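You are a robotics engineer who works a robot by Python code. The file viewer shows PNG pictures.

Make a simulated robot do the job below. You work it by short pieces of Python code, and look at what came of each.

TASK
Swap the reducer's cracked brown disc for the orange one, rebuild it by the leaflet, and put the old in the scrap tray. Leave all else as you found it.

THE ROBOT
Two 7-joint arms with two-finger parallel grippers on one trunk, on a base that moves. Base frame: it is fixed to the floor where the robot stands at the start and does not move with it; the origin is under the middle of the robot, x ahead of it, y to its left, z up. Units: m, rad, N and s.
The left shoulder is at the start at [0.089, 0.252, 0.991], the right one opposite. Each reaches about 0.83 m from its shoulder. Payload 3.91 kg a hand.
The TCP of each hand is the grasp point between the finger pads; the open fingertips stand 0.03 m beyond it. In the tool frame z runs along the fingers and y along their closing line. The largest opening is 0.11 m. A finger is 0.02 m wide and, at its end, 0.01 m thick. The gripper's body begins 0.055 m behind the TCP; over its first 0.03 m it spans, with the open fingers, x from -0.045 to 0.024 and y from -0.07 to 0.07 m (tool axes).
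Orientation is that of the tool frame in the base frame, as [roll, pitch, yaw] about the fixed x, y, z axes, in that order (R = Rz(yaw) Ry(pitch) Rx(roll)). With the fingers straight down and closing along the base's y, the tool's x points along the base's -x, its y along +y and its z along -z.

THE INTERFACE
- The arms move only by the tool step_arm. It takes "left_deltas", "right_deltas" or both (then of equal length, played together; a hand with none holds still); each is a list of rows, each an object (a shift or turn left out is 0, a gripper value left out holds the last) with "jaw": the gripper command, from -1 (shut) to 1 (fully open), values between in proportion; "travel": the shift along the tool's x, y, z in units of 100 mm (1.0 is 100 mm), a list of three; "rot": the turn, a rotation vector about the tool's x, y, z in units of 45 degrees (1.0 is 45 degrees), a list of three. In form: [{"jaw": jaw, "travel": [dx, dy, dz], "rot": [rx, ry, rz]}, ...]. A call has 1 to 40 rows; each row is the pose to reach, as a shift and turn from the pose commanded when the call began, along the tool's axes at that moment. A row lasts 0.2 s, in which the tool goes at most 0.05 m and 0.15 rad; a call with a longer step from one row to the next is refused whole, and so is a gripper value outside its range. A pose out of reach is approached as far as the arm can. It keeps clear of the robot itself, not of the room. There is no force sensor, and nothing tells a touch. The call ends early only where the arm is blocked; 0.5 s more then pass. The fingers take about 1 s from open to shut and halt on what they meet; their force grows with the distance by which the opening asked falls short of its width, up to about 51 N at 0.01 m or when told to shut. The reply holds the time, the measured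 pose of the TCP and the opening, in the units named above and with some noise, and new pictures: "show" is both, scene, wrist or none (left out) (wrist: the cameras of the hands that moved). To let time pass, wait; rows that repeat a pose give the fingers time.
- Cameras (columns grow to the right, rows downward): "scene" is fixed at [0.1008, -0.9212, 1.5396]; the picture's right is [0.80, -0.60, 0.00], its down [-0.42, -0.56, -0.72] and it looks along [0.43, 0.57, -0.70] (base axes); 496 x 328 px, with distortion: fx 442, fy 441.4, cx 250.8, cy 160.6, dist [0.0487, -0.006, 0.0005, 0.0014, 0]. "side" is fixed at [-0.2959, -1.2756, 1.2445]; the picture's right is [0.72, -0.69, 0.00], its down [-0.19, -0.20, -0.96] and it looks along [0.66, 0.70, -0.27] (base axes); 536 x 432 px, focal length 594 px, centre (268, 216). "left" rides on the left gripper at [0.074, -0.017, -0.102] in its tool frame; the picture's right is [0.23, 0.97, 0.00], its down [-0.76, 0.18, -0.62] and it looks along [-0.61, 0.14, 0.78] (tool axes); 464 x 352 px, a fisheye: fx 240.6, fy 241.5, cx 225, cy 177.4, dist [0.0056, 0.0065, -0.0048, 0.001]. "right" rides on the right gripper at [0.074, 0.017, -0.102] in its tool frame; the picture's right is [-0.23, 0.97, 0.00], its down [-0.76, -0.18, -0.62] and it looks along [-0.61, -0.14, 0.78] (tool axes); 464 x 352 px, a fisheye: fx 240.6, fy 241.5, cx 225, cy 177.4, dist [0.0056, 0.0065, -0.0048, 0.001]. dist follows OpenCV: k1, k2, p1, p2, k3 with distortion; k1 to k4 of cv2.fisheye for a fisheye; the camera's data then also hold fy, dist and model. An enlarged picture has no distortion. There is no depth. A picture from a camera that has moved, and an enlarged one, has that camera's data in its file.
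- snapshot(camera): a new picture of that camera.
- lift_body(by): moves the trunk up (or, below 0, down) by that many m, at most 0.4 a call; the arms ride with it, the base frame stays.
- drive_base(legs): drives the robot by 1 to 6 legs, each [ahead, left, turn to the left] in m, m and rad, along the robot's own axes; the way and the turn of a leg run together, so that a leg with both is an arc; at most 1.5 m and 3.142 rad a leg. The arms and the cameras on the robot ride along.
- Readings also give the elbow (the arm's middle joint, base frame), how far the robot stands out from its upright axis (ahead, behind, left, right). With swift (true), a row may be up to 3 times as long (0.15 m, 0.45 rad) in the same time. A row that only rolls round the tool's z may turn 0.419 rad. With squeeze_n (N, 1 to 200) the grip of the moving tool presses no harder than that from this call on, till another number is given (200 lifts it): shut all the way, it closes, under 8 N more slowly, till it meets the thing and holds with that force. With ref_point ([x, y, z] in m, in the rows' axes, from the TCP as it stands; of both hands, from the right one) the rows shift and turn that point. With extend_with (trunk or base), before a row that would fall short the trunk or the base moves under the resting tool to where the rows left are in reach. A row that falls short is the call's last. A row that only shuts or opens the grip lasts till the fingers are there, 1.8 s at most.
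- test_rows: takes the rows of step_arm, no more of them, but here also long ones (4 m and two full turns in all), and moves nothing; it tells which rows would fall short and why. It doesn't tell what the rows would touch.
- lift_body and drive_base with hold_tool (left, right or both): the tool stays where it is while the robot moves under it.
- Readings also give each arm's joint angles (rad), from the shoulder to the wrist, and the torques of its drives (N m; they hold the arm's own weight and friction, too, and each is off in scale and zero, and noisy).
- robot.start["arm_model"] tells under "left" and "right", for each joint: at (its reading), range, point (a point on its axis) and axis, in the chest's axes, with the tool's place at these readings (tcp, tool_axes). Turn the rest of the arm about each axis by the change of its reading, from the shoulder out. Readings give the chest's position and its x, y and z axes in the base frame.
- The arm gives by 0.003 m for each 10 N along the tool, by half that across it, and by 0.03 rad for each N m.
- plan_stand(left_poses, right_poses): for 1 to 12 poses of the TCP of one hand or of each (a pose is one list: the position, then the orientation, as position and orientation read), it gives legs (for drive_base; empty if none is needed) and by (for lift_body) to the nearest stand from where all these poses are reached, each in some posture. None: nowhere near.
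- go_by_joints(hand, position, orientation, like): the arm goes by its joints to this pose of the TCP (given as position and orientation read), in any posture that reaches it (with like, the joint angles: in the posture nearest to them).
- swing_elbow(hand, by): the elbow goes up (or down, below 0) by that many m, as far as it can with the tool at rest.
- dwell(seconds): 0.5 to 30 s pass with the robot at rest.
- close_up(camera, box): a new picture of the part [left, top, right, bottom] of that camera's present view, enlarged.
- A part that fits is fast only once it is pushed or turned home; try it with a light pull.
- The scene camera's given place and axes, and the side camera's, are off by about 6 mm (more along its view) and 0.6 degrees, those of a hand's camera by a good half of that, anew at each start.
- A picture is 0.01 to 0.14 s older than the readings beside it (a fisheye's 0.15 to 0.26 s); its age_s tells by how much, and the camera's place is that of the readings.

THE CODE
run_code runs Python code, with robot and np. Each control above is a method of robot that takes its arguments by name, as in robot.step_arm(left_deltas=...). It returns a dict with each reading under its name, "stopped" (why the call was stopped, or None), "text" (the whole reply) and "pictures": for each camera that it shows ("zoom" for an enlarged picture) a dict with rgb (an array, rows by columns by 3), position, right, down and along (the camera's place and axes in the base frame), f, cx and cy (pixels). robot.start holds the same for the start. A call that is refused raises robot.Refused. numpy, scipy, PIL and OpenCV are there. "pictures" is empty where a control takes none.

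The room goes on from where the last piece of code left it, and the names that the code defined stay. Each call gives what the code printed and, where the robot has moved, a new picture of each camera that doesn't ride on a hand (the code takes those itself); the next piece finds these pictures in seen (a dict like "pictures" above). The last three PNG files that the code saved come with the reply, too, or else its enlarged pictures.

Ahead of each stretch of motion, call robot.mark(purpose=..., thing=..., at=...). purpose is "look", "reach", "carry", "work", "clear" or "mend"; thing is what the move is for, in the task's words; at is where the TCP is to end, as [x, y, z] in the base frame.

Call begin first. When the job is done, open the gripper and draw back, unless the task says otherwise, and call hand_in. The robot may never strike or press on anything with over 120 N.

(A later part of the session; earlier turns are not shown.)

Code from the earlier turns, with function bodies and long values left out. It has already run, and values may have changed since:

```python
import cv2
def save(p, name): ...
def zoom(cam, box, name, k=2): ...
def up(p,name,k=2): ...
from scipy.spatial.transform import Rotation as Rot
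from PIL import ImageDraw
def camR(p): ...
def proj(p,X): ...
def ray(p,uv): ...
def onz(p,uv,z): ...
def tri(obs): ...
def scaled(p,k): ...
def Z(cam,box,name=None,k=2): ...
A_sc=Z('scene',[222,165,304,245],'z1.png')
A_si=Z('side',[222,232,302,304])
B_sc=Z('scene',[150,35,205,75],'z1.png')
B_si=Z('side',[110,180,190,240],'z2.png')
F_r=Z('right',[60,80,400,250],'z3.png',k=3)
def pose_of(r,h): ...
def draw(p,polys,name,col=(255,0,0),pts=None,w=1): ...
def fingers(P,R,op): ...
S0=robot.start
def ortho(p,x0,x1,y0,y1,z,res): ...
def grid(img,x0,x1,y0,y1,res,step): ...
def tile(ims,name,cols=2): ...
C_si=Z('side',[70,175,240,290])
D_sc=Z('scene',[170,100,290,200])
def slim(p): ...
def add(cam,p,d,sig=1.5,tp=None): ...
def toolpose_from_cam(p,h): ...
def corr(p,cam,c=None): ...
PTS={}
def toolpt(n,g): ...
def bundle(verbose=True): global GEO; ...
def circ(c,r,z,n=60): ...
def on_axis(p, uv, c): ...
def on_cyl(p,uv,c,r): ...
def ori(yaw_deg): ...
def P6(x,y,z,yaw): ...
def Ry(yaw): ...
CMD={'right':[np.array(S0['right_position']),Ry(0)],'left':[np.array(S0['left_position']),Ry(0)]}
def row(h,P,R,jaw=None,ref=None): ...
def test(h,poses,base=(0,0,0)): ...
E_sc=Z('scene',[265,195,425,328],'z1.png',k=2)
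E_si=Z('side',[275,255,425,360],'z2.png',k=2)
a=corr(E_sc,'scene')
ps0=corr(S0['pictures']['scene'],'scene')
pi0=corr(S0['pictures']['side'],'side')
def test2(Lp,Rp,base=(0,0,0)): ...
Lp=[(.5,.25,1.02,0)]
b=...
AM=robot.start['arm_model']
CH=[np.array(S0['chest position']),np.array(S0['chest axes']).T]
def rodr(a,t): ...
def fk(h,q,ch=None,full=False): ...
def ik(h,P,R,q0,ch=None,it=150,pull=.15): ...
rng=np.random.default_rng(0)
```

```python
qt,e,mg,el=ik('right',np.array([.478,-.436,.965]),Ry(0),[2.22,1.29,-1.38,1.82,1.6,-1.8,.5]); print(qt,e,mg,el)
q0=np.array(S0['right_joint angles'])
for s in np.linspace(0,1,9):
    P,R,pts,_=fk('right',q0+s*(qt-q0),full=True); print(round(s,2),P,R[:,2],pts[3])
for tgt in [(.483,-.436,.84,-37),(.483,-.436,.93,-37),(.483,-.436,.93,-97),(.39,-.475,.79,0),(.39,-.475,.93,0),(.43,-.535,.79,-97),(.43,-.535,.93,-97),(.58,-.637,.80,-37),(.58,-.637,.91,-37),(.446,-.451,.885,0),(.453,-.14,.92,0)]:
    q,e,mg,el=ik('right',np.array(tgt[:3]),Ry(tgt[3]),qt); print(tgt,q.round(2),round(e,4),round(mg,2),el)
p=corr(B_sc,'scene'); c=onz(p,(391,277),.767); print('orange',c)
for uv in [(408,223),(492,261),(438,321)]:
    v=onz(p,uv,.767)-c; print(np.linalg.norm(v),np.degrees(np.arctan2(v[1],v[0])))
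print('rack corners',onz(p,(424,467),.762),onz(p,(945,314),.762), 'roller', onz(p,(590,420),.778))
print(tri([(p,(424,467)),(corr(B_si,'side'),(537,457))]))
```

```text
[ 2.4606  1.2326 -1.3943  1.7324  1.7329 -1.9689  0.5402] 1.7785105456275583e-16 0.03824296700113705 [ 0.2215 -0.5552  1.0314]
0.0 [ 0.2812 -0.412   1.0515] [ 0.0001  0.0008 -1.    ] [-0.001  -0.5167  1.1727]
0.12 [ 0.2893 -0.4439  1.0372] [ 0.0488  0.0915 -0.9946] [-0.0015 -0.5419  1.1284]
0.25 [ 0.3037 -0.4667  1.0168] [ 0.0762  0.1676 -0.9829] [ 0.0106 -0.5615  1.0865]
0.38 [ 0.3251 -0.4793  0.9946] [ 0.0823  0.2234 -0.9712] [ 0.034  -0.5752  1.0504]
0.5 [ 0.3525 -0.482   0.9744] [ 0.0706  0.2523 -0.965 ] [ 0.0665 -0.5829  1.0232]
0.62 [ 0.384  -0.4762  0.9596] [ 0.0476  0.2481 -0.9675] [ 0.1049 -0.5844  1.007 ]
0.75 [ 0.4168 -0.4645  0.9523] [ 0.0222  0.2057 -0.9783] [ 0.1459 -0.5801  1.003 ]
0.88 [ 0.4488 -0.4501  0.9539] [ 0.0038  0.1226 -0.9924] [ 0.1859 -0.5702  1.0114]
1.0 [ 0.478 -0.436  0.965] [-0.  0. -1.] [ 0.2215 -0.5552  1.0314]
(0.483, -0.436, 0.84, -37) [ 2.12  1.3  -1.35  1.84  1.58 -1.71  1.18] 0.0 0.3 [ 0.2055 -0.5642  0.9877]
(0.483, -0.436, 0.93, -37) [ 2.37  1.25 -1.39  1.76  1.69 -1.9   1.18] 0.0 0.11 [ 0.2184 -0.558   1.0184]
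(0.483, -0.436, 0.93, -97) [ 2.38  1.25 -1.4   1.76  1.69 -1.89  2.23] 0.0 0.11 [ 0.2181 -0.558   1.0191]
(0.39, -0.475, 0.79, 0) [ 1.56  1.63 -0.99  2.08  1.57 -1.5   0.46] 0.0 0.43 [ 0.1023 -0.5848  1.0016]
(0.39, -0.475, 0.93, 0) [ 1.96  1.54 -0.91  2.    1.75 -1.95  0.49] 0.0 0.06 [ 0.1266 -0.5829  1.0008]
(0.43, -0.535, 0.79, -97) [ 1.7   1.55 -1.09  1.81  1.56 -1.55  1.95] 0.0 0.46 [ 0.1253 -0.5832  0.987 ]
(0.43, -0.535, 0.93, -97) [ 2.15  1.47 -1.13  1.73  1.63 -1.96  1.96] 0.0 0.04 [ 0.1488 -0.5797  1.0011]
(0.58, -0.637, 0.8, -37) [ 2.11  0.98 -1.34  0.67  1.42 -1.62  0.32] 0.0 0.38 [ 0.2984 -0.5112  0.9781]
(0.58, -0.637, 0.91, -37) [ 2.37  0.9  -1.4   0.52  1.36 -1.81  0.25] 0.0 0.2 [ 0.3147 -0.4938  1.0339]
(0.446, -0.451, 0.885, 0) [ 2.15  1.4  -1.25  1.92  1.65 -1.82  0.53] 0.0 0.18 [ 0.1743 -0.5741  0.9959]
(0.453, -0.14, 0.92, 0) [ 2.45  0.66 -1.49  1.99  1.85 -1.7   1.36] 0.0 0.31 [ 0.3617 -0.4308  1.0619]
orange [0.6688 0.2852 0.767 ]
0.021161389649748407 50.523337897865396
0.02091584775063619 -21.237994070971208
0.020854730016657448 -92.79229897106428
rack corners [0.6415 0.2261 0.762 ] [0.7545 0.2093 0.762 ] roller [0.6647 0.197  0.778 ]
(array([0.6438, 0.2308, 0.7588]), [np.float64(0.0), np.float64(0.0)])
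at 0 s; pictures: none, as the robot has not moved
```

```python
T=[(.483,-.436,.965,0),(.483,-.436,.84,-37),(.483,-.436,.94,-37),(.39,-.475,.79,0),(.39,-.475,.93,0),(.43,-.535,.79,-97),(.43,-.535,.93,-97),(.59,-.64,.80,-37),(.59,-.64,.91,-37),(.446,-.451,.885,0),(.453,-.14,.92,0),(.453,-.14,.79,0),(.542,-.1,.79,-8)]
TLf=[(.671,.289,.79,30),(.671,.289,.9,30),(.542,-.1,.79,-8),(.542,-.1,.9,-8),(.58,.15,.93,0)]
for d in [(0,-.1,0),(0,-.14,0),(0,-.1,.06)]:
    ch=[CH[0]+d,CH[1]]; print(d)
    for tgt in T:
        q,e,mg,el=ik('right',np.array(tgt[:3]),Ry(tgt[3]),qt,ch); print('  ',tgt,q.round(2),round(e,4),round(mg,2),el.round(2))
    for tgt in TLf:
        q,e,mg,el=ik('left',np.array(tgt[:3]),Ry(tgt[3]),S0['left_joint angles'],ch); print('  L',tgt,q.round(2),round(e,4),round(mg,2),el.round(2))
Z('side',[0,0,300,432],'z1.png')
```

```text
(0, -0.1, 0)
   (0.483, -0.436, 0.965, 0) [ 2.5   1.07 -1.45  1.84  1.82 -1.9   0.83] 0.0 0.11 [ 0.27 -0.63  1.05]
   (0.483, -0.436, 0.84, -37) [ 2.21  1.14 -1.45  1.97  1.62 -1.68  1.48] 0.0 0.33 [ 0.26 -0.64  0.99]
   (0.483, -0.436, 0.94, -37) [ 2.44  1.09 -1.45  1.88  1.79 -1.85  1.48] 0.0 0.15 [ 0.26 -0.63  1.04]
   (0.39, -0.475, 0.79, 0) [ 1.84  1.45 -1.23  2.27  1.53 -1.59  0.81] 0.0 0.24 [ 0.16 -0.68  0.98]
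   (0.39, -0.475, 0.93, 0) [ 2.28  1.38 -1.21  2.18  1.84 -1.91  0.85] 0.0 0.09 [ 0.18 -0.67  1.01]
   (0.43, -0.535, 0.79, -97) [ 1.84  1.45 -1.22  2.04  1.53 -1.59  2.27] 0.0 0.42 [ 0.16 -0.68  0.98]
   (0.43, -0.535, 0.93, -97) [ 2.29  1.38 -1.26  1.95  1.74 -1.93  2.3 ] 0.0 0.08 [ 0.18 -0.67  1.01]
   (0.59, -0.64, 0.8, -37) [ 2.11  1.04 -1.41  1.09  1.49 -1.62  0.69] 0.0 0.39 [ 0.28 -0.62  0.98]
   (0.59, -0.64, 0.91, -37) [ 2.37  1.   -1.49  1.02  1.53 -1.81  0.66] 0.0 0.2 [ 0.29 -0.61  1.03]
   (0.446, -0.451, 0.885, 0) [ 2.27  1.24 -1.38  2.07  1.71 -1.78  0.85] 0.0 0.23 [ 0.23 -0.66  1.01]
   (0.453, -0.14, 0.92, 0) [ 2.45  0.36 -1.5   1.83  1.84 -1.66  1.49] 0.0 0.34 [ 0.4  -0.44  1.07]
   (0.453, -0.14, 0.79, 0) [ 2.22  0.38 -1.62  1.9   1.57 -1.52  1.53] 0.0 0.49 [ 0.41 -0.45  1.  ]
   (0.542, -0.1, 0.79, -8) [ 2.2   0.19 -1.6   1.46  1.57 -1.54  1.41] 0.0 0.47 [ 0.42 -0.38  0.99]
  L (0.671, 0.289, 0.79, 30) [ 2.19  0.68 -1.59  0.94 -1.56  1.54 -2.36] 0.0 0.46 [0.37 0.34 0.99]
  L (0.671, 0.289, 0.9, 30) [ 2.39  0.64 -1.62  0.87 -1.49  1.72 -2.39] 0.0 0.29 [0.37 0.33 1.04]
  L (0.542, -0.1, 0.79, -8) [ 2.25  0.18 -1.66  1.45 -1.52  1.49 -2.01] 0.0 0.52 [0.42 0.18 1.  ]
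  L (0.542, -0.1, 0.9, -8) [ 2.43  0.17 -1.59  1.4  -1.35  1.63 -2.05] 0.0 0.38 [0.41 0.18 1.07]
  L (0.58, 0.15, 0.93, 0) [ 2.46  0.71 -1.57  1.51 -1.38  1.75 -2.33] 0.0 0.26 [0.35 0.35 1.06]
(0, -0.14, 0)
   (0.483, -0.436, 0.965, 0) [ 2.51  0.99 -1.46  1.87  1.85 -1.87  0.93] 0.0 0.14 [ 0.29 -0.65  1.06]
   (0.483, -0.436, 0.84, -37) [ 2.23  1.05 -1.49  1.99  1.63 -1.66  1.59] 0.0 0.34 [ 0.28 -0.67  1.  ]
   (0.483, -0.436, 0.94, -37) [ 2.46  1.01 -1.47  1.91  1.81 -1.83  1.58] 0.0 0.18 [ 0.28 -0.66  1.05]
   (0.39, -0.475, 0.79, 0) [ 1.95  1.35 -1.34  2.32  1.52 -1.6   0.96] 0.0 0.2 [ 0.19 -0.71  0.97]
   (0.39, -0.475, 0.93, 0) [ 2.35  1.28 -1.28  2.22  1.88 -1.88  0.99] 0.0 0.13 [ 0.21 -0.7   1.02]
   (0.43, -0.535, 0.79, -97) [ 1.91  1.38 -1.28  2.1   1.52 -1.6   2.4 ] 0.0 0.41 [ 0.18 -0.71  0.97]
   (0.43, -0.535, 0.93, -97) [ 2.35  1.32 -1.32  2.02  1.78 -1.9   2.43] 0.0 0.11 [ 0.2  -0.71  1.01]
   (0.59, -0.64, 0.8, -37) [ 2.11  1.04 -1.43  1.22  1.51 -1.62  0.82] 0.0 0.39 [ 0.28 -0.66  0.98]
   (0.59, -0.64, 0.91, -37) [ 2.38  1.   -1.5   1.15  1.57 -1.81  0.8 ] 0.0 0.2 [ 0.29 -0.66  1.03]
   (0.446, -0.451, 0.885, 0) [ 2.31  1.15 -1.42  2.1   1.73 -1.76  0.97] 0.0 0.25 [ 0.25 -0.68  1.01]
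   (0.453, -0.14, 0.92, 0) [ 2.45  0.25 -1.5   1.75  1.84 -1.66  1.52] 0.0 0.35 [ 0.41 -0.44  1.08]
   (0.453, -0.14, 0.79, 0) [ 2.22  0.26 -1.63  1.81  1.58 -1.52  1.56] 0.0 0.49 [ 0.42 -0.45  1.  ]
   (0.542, -0.1, 0.79, -8) [ 2.19  0.07 -1.59  1.34  1.57 -1.55  1.41] 0.0 0.46 [ 0.42 -0.38  0.99]
  L (0.671, 0.289, 0.79, 30) [ 2.19  0.7  -1.58  0.85 -1.57  1.55 -2.47] 0.0 0.46 [0.36 0.3  0.99]
  L (0.671, 0.289, 0.9, 30) [ 2.39  0.66 -1.62  0.77 -1.51  1.72 -2.51] 0.0 0.29 [0.37 0.29 1.04]
  L (0.542, -0.1, 0.79, -8) [ 2.25  0.29 -1.66  1.54 -1.53  1.49 -2.03] 0.0 0.51 [0.42 0.18 1.  ]
  L (0.542, -0.1, 0.9, -8) [ 2.43  0.28 -1.59  1.5  -1.36  1.63 -2.06] 0.0 0.38 [0.41 0.18 1.06]
  L (0.58, 0.15, 0.93, 0) [ 2.46  0.79 -1.57  1.5  -1.4   1.77 -2.41] 0.0 0.24 [0.34 0.33 1.06]
(0, -0.1, 0.06)
   (0.483, -0.436, 0.965, 0) [ 2.36  1.11 -1.45  1.92  1.73 -1.79  0.83] 0.0 0.21 [ 0.26 -0.64  1.08]
   (0.483, -0.436, 0.84, -37) [ 2.05  1.14 -1.45  1.97  1.51 -1.58  1.47] 0.0 0.43 [ 0.25 -0.64  1.03]
   (0.483, -0.436, 0.94, -37) [ 2.3   1.13 -1.45  1.95  1.69 -1.75  1.48] 0.0 0.26 [ 0.26 -0.64  1.07]
   (0.39, -0.475, 0.79, 0) [ 1.68  1.43 -1.26  2.24  1.38 -1.45  0.82] 0.0 0.27 [ 0.16 -0.68  1.02]
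   (0.39, -0.475, 0.93, 0) [ 2.09  1.43 -1.2   2.24  1.72 -1.78  0.83] 0.0 0.23 [ 0.17 -0.68  1.05]
   (0.43, -0.535, 0.79, -97) [ 1.68  1.43 -1.22  2.01  1.43 -1.45  2.27] 0.0 0.5 [ 0.16 -0.68  1.02]
   (0.43, -0.535, 0.93, -97) [ 2.08  1.43 -1.22  2.01  1.65 -1.78  2.28] 0.0 0.22 [ 0.16 -0.68  1.05]
   (0.59, -0.64, 0.8, -37) [ 1.96  1.03 -1.36  1.07  1.46 -1.52  0.68] 0.0 0.49 [ 0.28 -0.62  1.01]
   (0.59, -0.64, 0.91, -37) [ 2.23  1.03 -1.45  1.08  1.51 -1.71  0.69] 0.0 0.3 [ 0.28 -0.62  1.06]
   (0.446, -0.451, 0.885, 0) [ 2.11  1.26 -1.39  2.1   1.6  -1.67  0.84] 0.0 0.34 [ 0.22 -0.66  1.04]
   (0.453, -0.14, 0.92, 0) [ 2.35  0.37 -1.56  1.89  1.72 -1.59  1.51] 0.0 0.42 [ 0.41 -0.44  1.1 ]
   (0.453, -0.14, 0.79, 0) [ 2.09  0.37 -1.66  1.88  1.43 -1.48  1.52] 0.0 0.53 [ 0.41 -0.44  1.01]
   (0.542, -0.1, 0.79, -8) [ 2.08  0.18 -1.61  1.43  1.46 -1.49  1.4 ] 0.0 0.52 [ 0.42 -0.38  1.01]
  L (0.671, 0.289, 0.79, 30) [ 2.08  0.66 -1.58  0.91 -1.6   1.45 -2.37] 0.0 0.56 [0.37 0.33 1.02]
  L (0.671, 0.289, 0.9, 30) [ 2.28  0.68 -1.6   0.93 -1.53  1.62 -2.36] 0.0 0.38 [0.37 0.34 1.07]
  L (0.542, -0.1, 0.79, -8) [ 2.14  0.17 -1.7   1.43 -1.61  1.42 -2.02] 0.0 0.57 [0.42 0.18 1.03]
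  L (0.542, -0.1, 0.9, -8) [ 2.33  0.18 -1.63  1.44 -1.44  1.55 -2.02] 0.0 0.46 [0.42 0.18 1.09]
  L (0.58, 0.15, 0.93, 0) [ 2.35  0.74 -1.59  1.57 -1.46  1.66 -2.31] 0.0 0.35 [0.35 0.36 1.09]
at 0 s; pictures: z1.png
```

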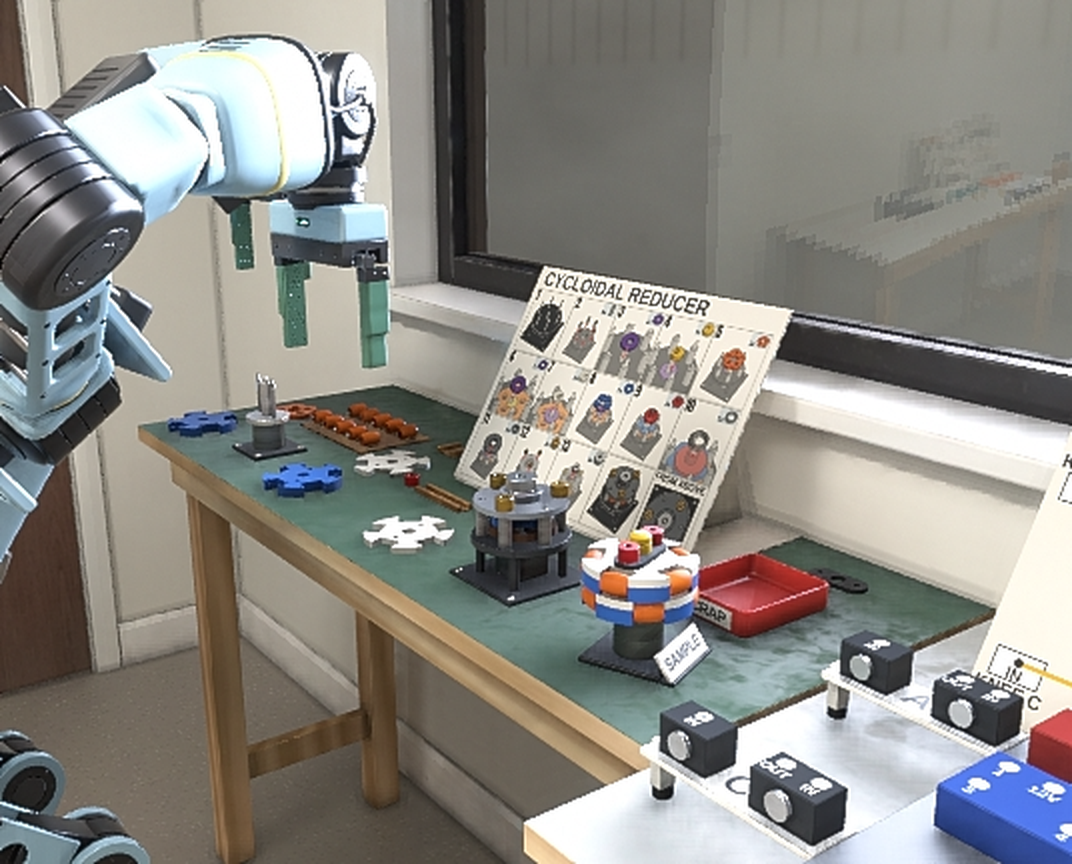

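```python
LAST=dict(robot.start); LOG=[]
YAW={'right':0.,'left':0.}; JAW={'right':.11,'left':.11}
def w2j(w): return float(np.clip(2*w/.11-1,-1,1))
def plan(h,wps,acc=.45):
    # wps: dict(p=,yaw=,w=,v=,r=)  -> list of (p,yaw,w) at 0.2 s
    S=[np.r_[CMD[h][0],YAW[h],JAW[h]]]; V=[]; Rr=[0]
    for w in wps:
        s=S[-1].copy()
        if 'p' in w: s[:3]=w['p']
        if 'z' in w: s[2]=w['z']
        if 'yaw' in w: s[3]=w['yaw']
        if 'w' in w: s[4]=w['w']
        S.append(s); V.append(w.get('v',.2)); Rr.append(w.get('r',.025))
    S=np.array(S); Rr[-1]=0
    Ls=[max(np.linalg.norm(S[i+1,:3]-S[i,:3]),1e-6) for i in range(len(V))]
    rad=[0]+[min(Rr[i],.49*Ls[i-1] if i>1 else .9*Ls[0],.49*Ls[i] if i<len(V)-1 else .9*Ls[i]) for i in range(1,len(V))]+[0]
    pts=[S[0]]; vs=[V[0]]
    for i in range(len(V)):
        a=S[i]+(S[i+1]-S[i])*rad[i]/Ls[i]; b=S[i+1]-(S[i+1]-S[i])*rad[i+1]/Ls[i]
        for t in np.linspace(0,1,60)[1:]: pts.append(a+(b-a)*t); vs.append(V[i])
        if rad[i+1]>0:
            c=S[i+1]+(S[i+2]-S[i+1])*rad[i+1]/Ls[i+1]
            for t in np.linspace(0,1,30)[1:]: pts.append((1-t)**2*b+2*t*(1-t)*S[i+1]+t*t*c); vs.append(V[i]+(V[i+1]-V[i])*t)
    pts=np.array(pts); vs=np.array(vs); d=np.diff(pts,axis=0)
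    ds=np.maximum(np.maximum(np.linalg.norm(d[:,:3],axis=1),np.abs(np.radians(d[:,3]))*.2/.68),1e-9)
    v=vs.copy(); v[0]=v[-1]=0
    for i in range(len(ds)): v[i+1]=min(v[i+1],np.sqrt(v[i]**2+2*acc*ds[i]))
    for i in range(len(ds)-1,-1,-1): v[i]=min(v[i],np.sqrt(v[i+1]**2+2*acc*ds[i]))
    t=np.r_[0,np.cumsum(2*ds/np.maximum(v[1:]+v[:-1],1e-6))]
    n=max(1,int(np.ceil(t[-1]/.2))); ts=np.linspace(0,t[-1],n+1)[1:]
    return [np.array([np.interp(x,t,pts[:,k]) for k in range(5)]) for x in ts]
TILT={'right':np.eye(3),'left':np.eye(3)}
def status(h,r):
    P,R=pose_of(r,h); e=Rot.from_matrix(R@Ry(YAW[h]).T).as_rotvec()
    print(f"t={r['time_s']} {h} P={P} dP(mm)={((P-CMD[h][0])*1000).round(1)} dR(mrad)={(e*1000).round(0)} yaw={YAW[h]:.1f} open={r[h+'_opening']} q={np.round(r[h+'_joint angles'],2)} chz={r['chest position'][2]}", 'STOPPED '+str(r['stopped']) if r['stopped'] else '')
def play(h,st,dry=False,quiet=False,setjaw=True,**kw):
    global LAST
    for k in range(0,len(st),40):
        part=st[k:k+40]
        rows=[row(h,s[:3],Ry(s[3]),w2j(s[4]) if setjaw else None) for s in part]
        if dry: print('dry',len(st),robot.test_rows(**{h+'_deltas':rows})['text']); return
        r=robot.step_arm(**{h+'_deltas':rows},**kw); LAST=r; LOG.append({k:v for k,v in r.items() if k!='pictures'})
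        s=part[-1]; CMD[h]=[s[:3].copy(),Ry(s[3])]; YAW[h]=s[3]; JAW[h]=s[4]
        if not quiet or r['stopped']: status(h,r)
        if r['stopped']: print(r['text']); raise RuntimeError('stopped')
    return r
def go(h,wps,dry=False,check=True,**kw):
    st=plan(h,wps)
    if check and not dry:
        t=robot.test_rows(**{h+'_deltas':[row(h,s[:3],Ry(s[3])) for s in st[:40]]})['text']
        if 'every row is in reach' not in t: raise RuntimeError(t)
    return play(h,st,dry,**kw)
def grip(h,w,**kw):
    return play(h,[np.r_[CMD[h][0],YAW[h],w]],**kw)
def mark(purpose,thing,at): robot.mark(purpose=purpose,thing=thing,at=[float(v) for v in at])
TZ=.759
mark('reach','orange disc',[.670,.287,TZ+.032])
go('left',[dict(p=[.60,.20,.99],r=.12,w=.095),dict(p=[.667,.287,.885],yaw=-3.3,w=.084)])
O_l=Z('left',[160,90,300,230],'z1.png',k=2); O_pose=pose_of(LAST,'left')
up(robot.snapshot(camera='left')['pictures']['left'],'z2.png')
```

```text
t=4.0 left P=[0.6664 0.2877 0.8865] dP(mm)=[-0.6  0.7  1.5] dR(mrad)=[ 1.  3. -5.] yaw=-3.3 open=0.0839 q=[ 2.36  0.56 -1.59  1.04 -1.49  1.69 -2.72] chz=1.0036
at 4 s; pictures: scene, side, z1.png, z2.png
```

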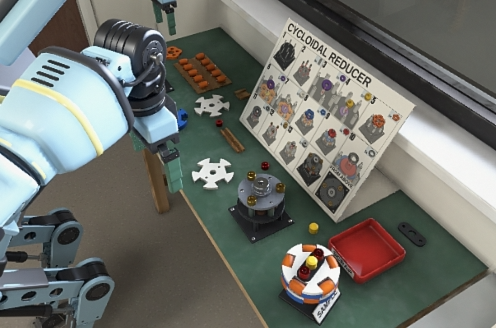

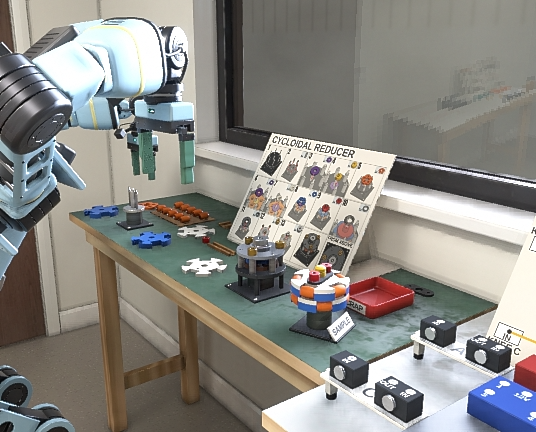

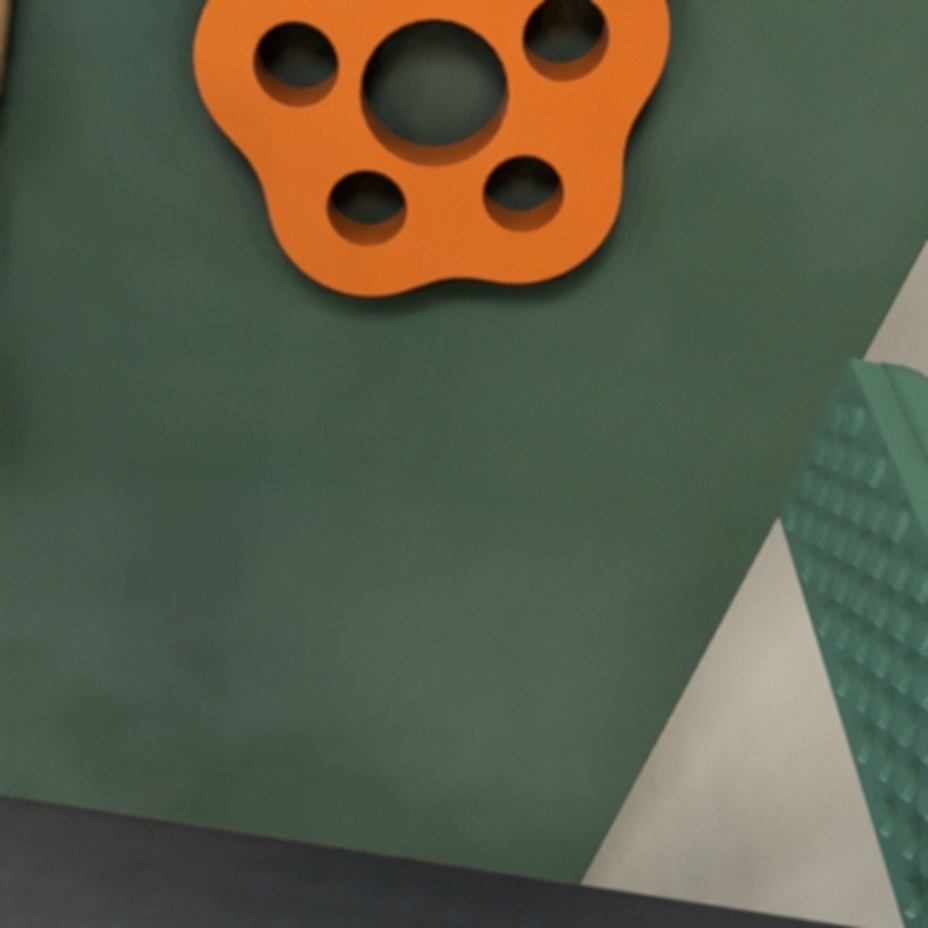

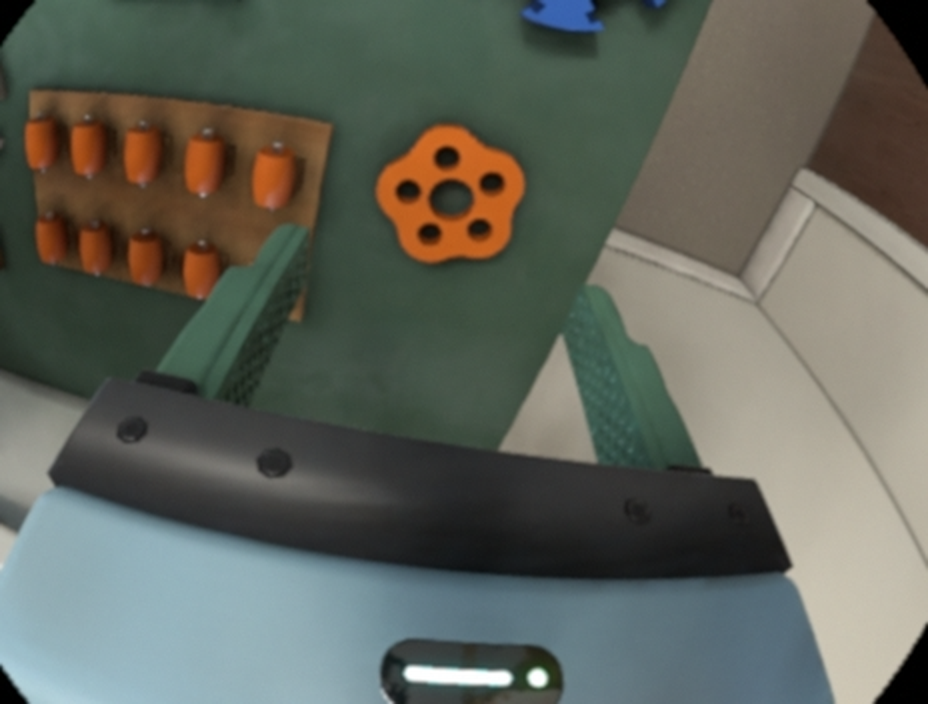

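```python
def look(cam,c,rad,name=None,k=2):
    p=robot.snapshot(camera=cam)['pictures'][cam]; q=corr(p,cam)
    c=np.array(c,float); d=c-q['position']; d/=np.linalg.norm(d); a=np.cross(d,q['down']); a/=np.linalg.norm(a); b=np.cross(d,a)
    uv=proj(q,[c+rad*(np.cos(t)*a+np.sin(t)*b) for t in np.linspace(0,6.28,16)])
    H,W=p['rgb'].shape[:2]
    box=[max(0,np.floor(uv[:,0].min())),max(0,np.floor(uv[:,1].min())),min(W,np.ceil(uv[:,0].max())),min(H,np.ceil(uv[:,1].max()))]
    z=Z(cam,box,name,k); z['cam']=cam
    return z
def cc(z): return corr(z,z['cam'])
def top(z,c,h,rad=.05,res=.0001,polys=(),name=None,step=.01):
    bx=(c[0]-rad,c[0]+rad,c[1]-rad,c[1]+rad); img=ortho(cc(z),*bx,h,res)
    im=grid(img,*bx,res,step); d=ImageDraw.Draw(im)
    for P in polys: d.line([((bx[3]-y)/res,(bx[1]-x)/res) for x,y in np.array(P)[:,:2]],fill=(255,0,0))
    if name: im.save(name)
    return im,img,(lambda u,v:np.array([bx[1]-v*res,bx[3]-u*res]))
def blobs(mask,amin=300):
    cs,hi=cv2.findContours(mask.astype(np.uint8),cv2.RETR_CCOMP,cv2.CHAIN_APPROX_NONE)
    return [(c[:,0,:].astype(float),hi[0][i][3]>=0) for i,c in enumerate(cs) if cv2.contourArea(c)>amin]
def fitc(P):
    A=np.c_[2*P,np.ones(len(P))]; s=np.linalg.lstsq(A,(P**2).sum(1),rcond=None)[0]; return s[:2],np.sqrt(s[2]+s[0]**2+s[1]**2)
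O1=look('left',[.67,.288,.767],.045)
im,img,f=top(O1,[.67,.288],.767,name='z1.png')
m=(img[...,0]>185)&(img[...,2]<110)
for c,hole in blobs(m):
    P=np.array([f(u,v) for u,v in c]); cen,r=fitc(P); print(hole,cen,r)
    if not hole: Pout=P; co=cen
v=Pout-co; ang=np.arctan2(v[:,1],v[:,0]); rr_=np.linalg.norm(v,axis=1); print(rr_.min(),rr_.max(),np.degrees(np.angle(((rr_-rr_.mean())*np.exp(5j*ang)).sum()))/5)
O2=look('side',[.67,.288,.767],.05,'z2.png'); O3=look('scene',[.67,.288,.767],.05,'z3.png')
```

```text
False [0.6711 0.2912] 0.03321409885019462
True [0.6511 0.2859] 0.006480298005399889
True [0.6599 0.3089] 0.006488887732239194
True [0.6702 0.2705] 0.006503235241965138
True [0.6713 0.2913] 0.011299289577187038
True [0.6844 0.3075] 0.006503636265067375
True [0.6907 0.2838] 0.006528761215477813
0.029587288378353182 0.03588482311966408 -21.08415991211678
at 4 s; pictures: z1.png, z2.png, z3.png
```

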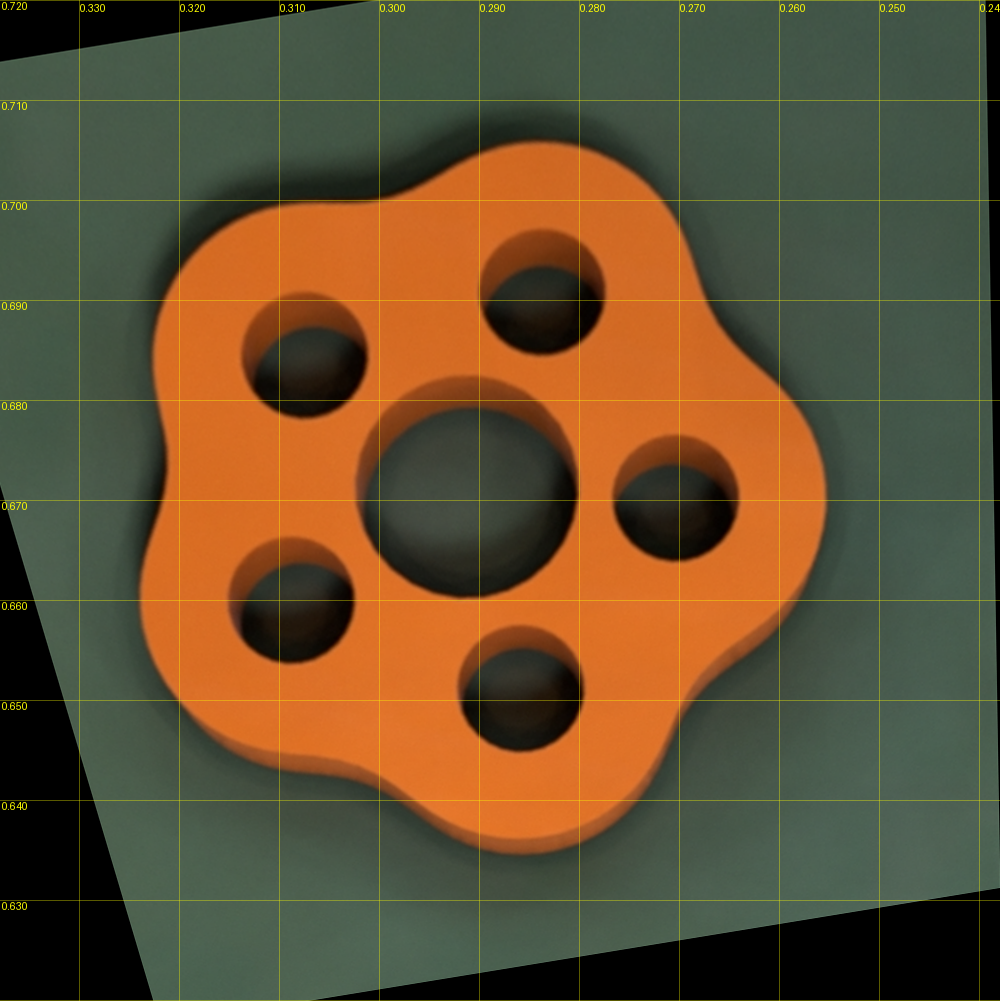

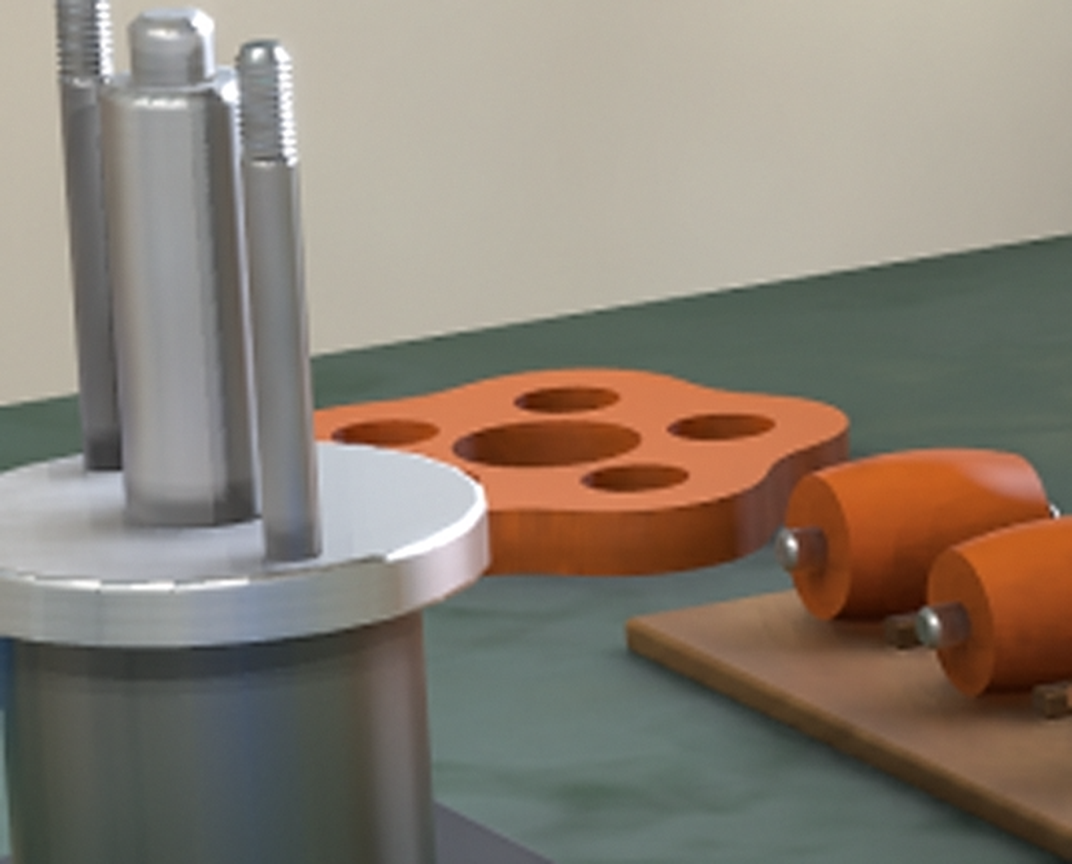

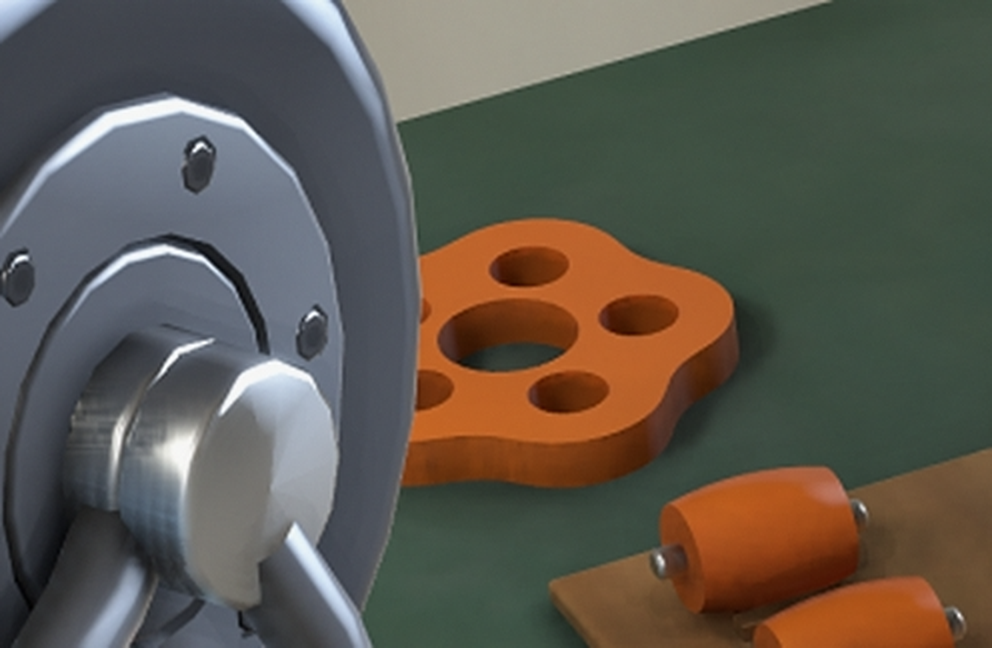

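```python
add('left',O1,{'or':proj(cc(O1),[.6713,.2913,.767])[0]},3); add('side',O2,{'or':(548,444)},3); add('scene',O3,{'or':(508,335)},3)
bundle(False); print(PTS['or'],PTS['knob'])
oc=PTS['or'][:2]+.002*np.array([np.cos(np.radians(-93)),np.sin(np.radians(-93))])
mark('reach','orange disc',[*oc,.7915])
go('left',[dict(p=[oc[0]+.0006,oc[1]-.0007,.82],v=.15,w=.080),dict(z=.7905,v=.06,yaw=-3.0)])
look('side',[.67,.288,.767],.06,'z2.png'); look('left',[.67,.288,.767],.055,'z1.png')
```

```text
scene [ -1.9428  -3.6143  -5.3004   9.8965   3.932  -14.0018] [1.5607 1.0269 2.3694 1.3557 1.7003 2.5315]
side [ 0.6391 -2.5758  0.6105  7.1225 -1.2398 -5.1585] [0.9529 1.4499 3.0572 1.3657 0.7179 2.31  ]
right [ 1.0672  2.4386  4.9957  2.2593 -1.8526  1.4214] [0.2641 0.4738 0.681  2.4328 1.9011 1.6129]
left [ 4.9419 -1.3362  3.8563 -5.1119  7.7194 -1.0984] [0.2127 0.4594 0.6978 2.2318 1.3628 1.1978]
geo [ 0.0099  0.056   0.03    0.0232  0.0252  0.046  -0.0645]
rms 0.41701508366336015
  res right T-+ [0.294  3.3246]
[0.6726 0.2915 0.7635] [ 0.4832 -0.4359  0.8693]
t=5.7 left P=[0.6722 0.289  0.7932] dP(mm)=[-0.9  0.2  2.7] dR(mrad)=[-1.  0.  1.] yaw=-3.0 open=0.0801 q=[ 2.2   0.56 -1.61  1.04 -1.55  1.54 -2.71] chz=1.0036
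at 6 s; pictures: scene, side, z2.png, z1.png
```

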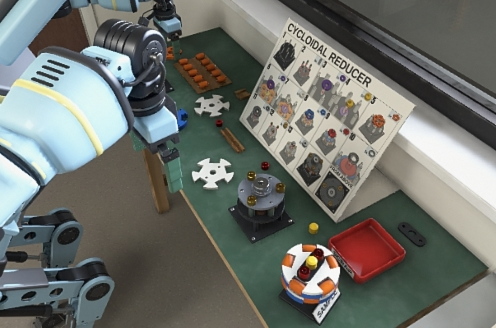

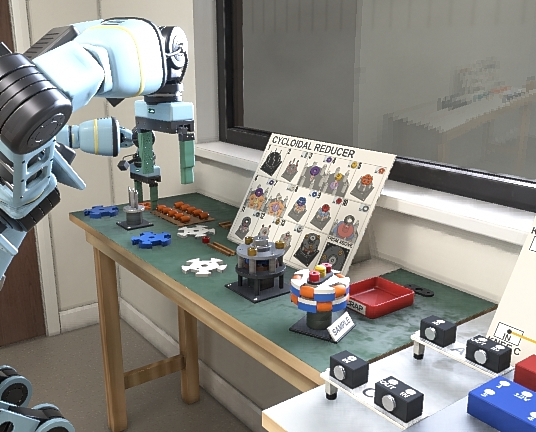

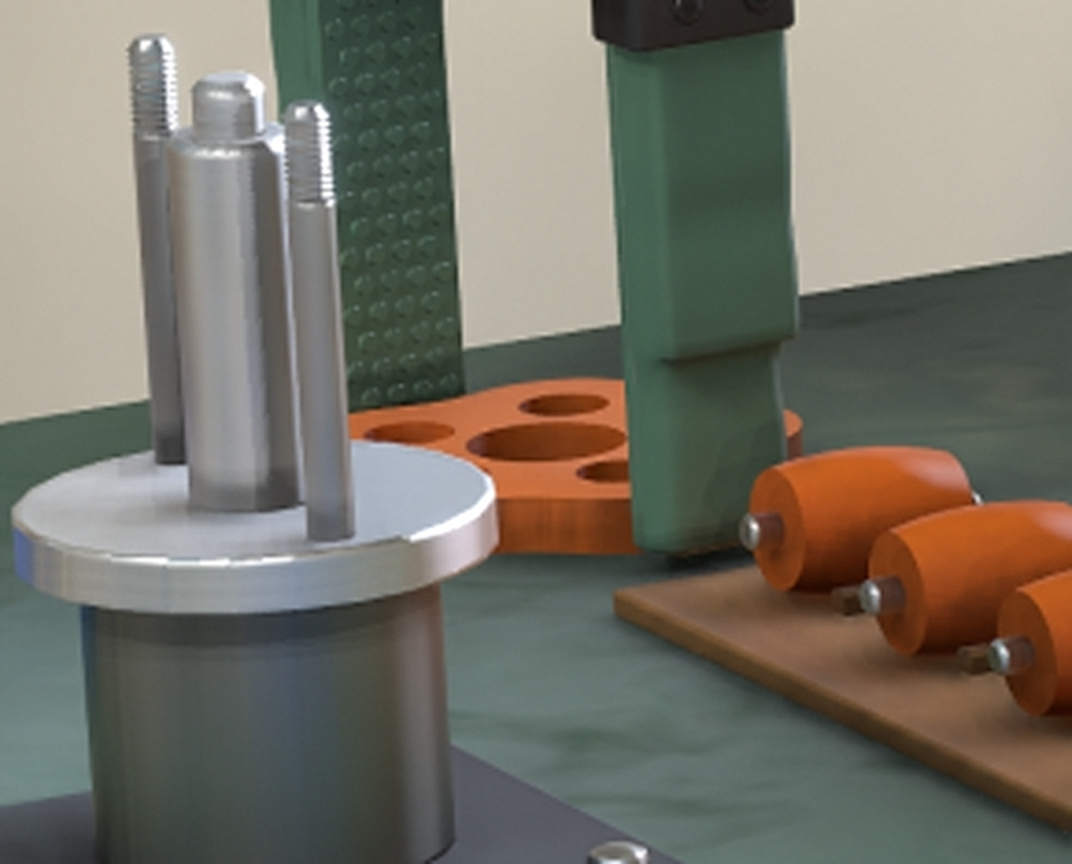

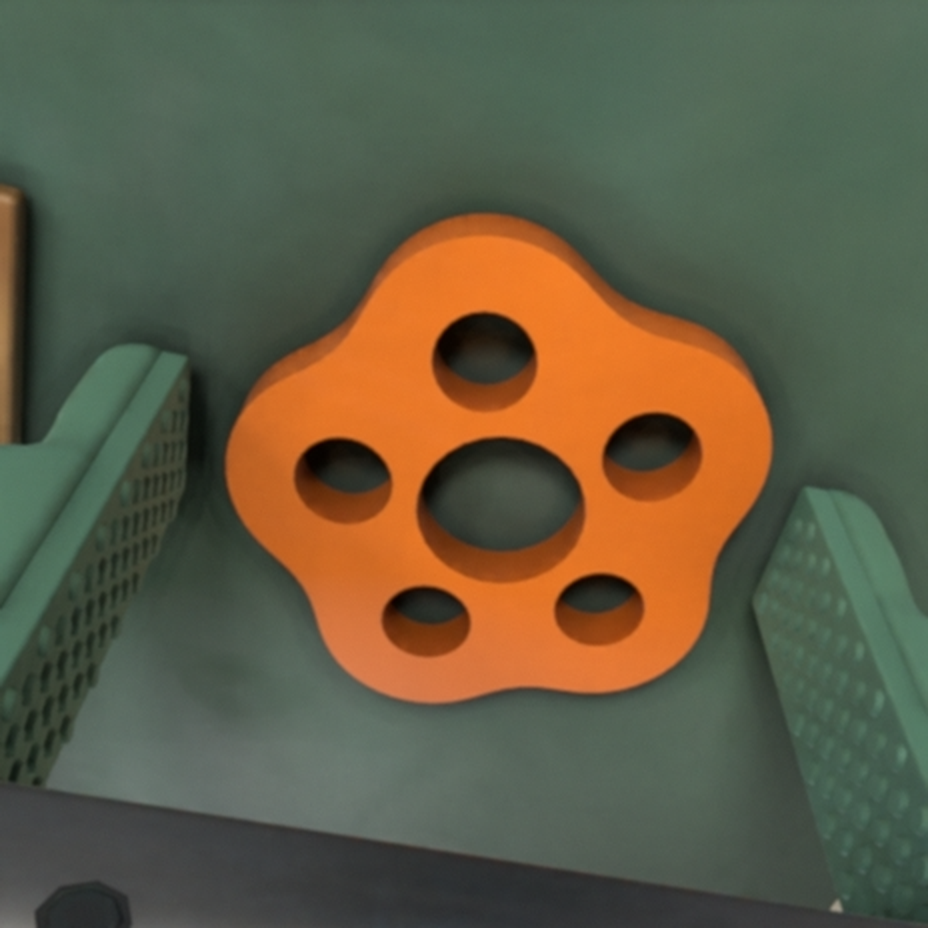

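```python
O4=look('left',[.67,.288,.767],.05)
def discfit(z,c,h,maskf,name=None,rad=.05,verbose=False):
    im,img,f=top(z,c,h,rad=rad,name=name)
    m=maskf(img.astype(float)); H=[]; cen0=None
    for cnt,hole in blobs(m,3000):
        if not hole: continue
        P=np.array([f(u,v) for u,v in cnt]); cen,r=fitc(P); sd=np.std(np.linalg.norm(P-cen,axis=1))
        if verbose: print(cen,round(r,5),round(sd,5))
        if .0055<r<.0075 and sd<.0004: H.append(cen)
        if .010<r<.0125 and sd<.0004: cen0=cen
    H=np.array(H); cen,r=fitc(H); a=np.degrees(np.angle(np.exp(5j*np.arctan2(*(H-cen).T[::-1])).sum()))/5
    return cen,r,a,len(H),cen0
mo=lambda i:(i[...,0]>185)&(i[...,0]-i[...,2]>70)
for h in (.763,.765,.767):
    print(h,discfit(O1,[.67,.29],h,mo),discfit(O4,[.67,.29],h,mo,'z1.png'))
print(O4['position'],O1['position'])
for i in range(4): print(robot.snapshot(camera='left')['pictures']['left']['position'])
```

```text
0.763 (array([0.6729, 0.2916]), np.float64(0.02127780839150695), np.float64(-21.089576175088776), 5, array([0.6729, 0.2916])) (array([0.6736, 0.2916]), np.float64(0.0213655497576282), np.float64(-21.058768609655292), 5, array([0.6736, 0.2916]))
0.765 (array([0.6721, 0.2914]), np.float64(0.02108813152675166), np.float64(-21.088944481285235), 5, array([0.6722, 0.2914])) (array([0.6725, 0.2914]), np.float64(0.021028631371770273), np.float64(-21.058797985933865), 5, array([0.6725, 0.2915]))
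0.767 (array([0.6714, 0.2913]), np.float64(0.020897256778845515), np.float64(-21.089460597707486), 5, array([0.6714, 0.2913])) (array([0.6713, 0.2913]), np.float64(0.020696216255000385), np.float64(-21.059526612176015), 5, array([0.6713, 0.2913]))
[0.5978 0.2756 0.8945] [0.5929 0.2732 0.99  ]
[0.5978 0.2756 0.8945]
[0.5978 0.2756 0.8945]
[0.5978 0.2756 0.8945]
[0.5978 0.2756 0.8945]
at 6 s; pictures: z1.png
```

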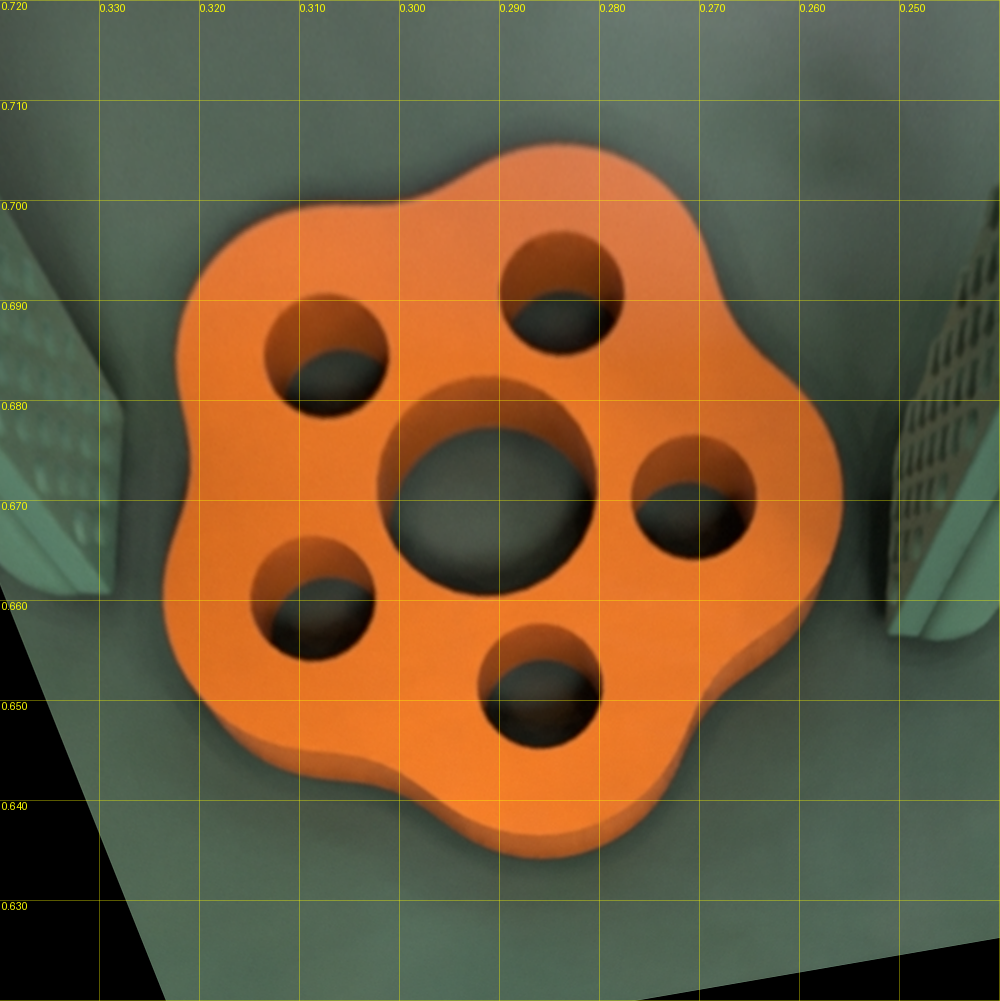

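```python
go('left',[dict(z=CMD['left'][0][2]-.002,v=.03)])
grip('left',0,squeeze_n=25)
ZG=CMD['left'][0][2]; print(LAST['left_position'])
mark('carry','orange disc',[.542,-.102,.791])
st=plan('left',[dict(z=.90,v=.15,r=.04),dict(p=[.60,.10,.90],r=.08),dict(p=[.543,-.102,.87],yaw=-8,r=.04),dict(z=.81,v=.12)])
play('left',st,dry=True)
O5=look('left',[.67,.288,.767],.055,'z1.png'); look('side',[.67,.288,.767],.06,'z2.png');
```

```text
t=6.2 left P=[0.6725 0.2889 0.7897] dP(mm)=[-0.6  0.1  1.2] dR(mrad)=[-1.  0.  1.] yaw=-3.0 open=0.0801 q=[ 2.2   0.56 -1.61  1.05 -1.55  1.53 -2.71] chz=1.0036 
t=7.2 left P=[0.6725 0.2889 0.7896] dP(mm)=[-0.6  0.1  1.1] dR(mrad)=[-1.  0.  1.] yaw=-3.0 open=0.0673 q=[ 2.2   0.56 -1.61  1.04 -1.55  1.53 -2.71] chz=1.0036 
[0.6725, 0.2889, 0.7896]
dry 18 every row is in reach
at 7 s; pictures: scene, side, z1.png, z2.png
```

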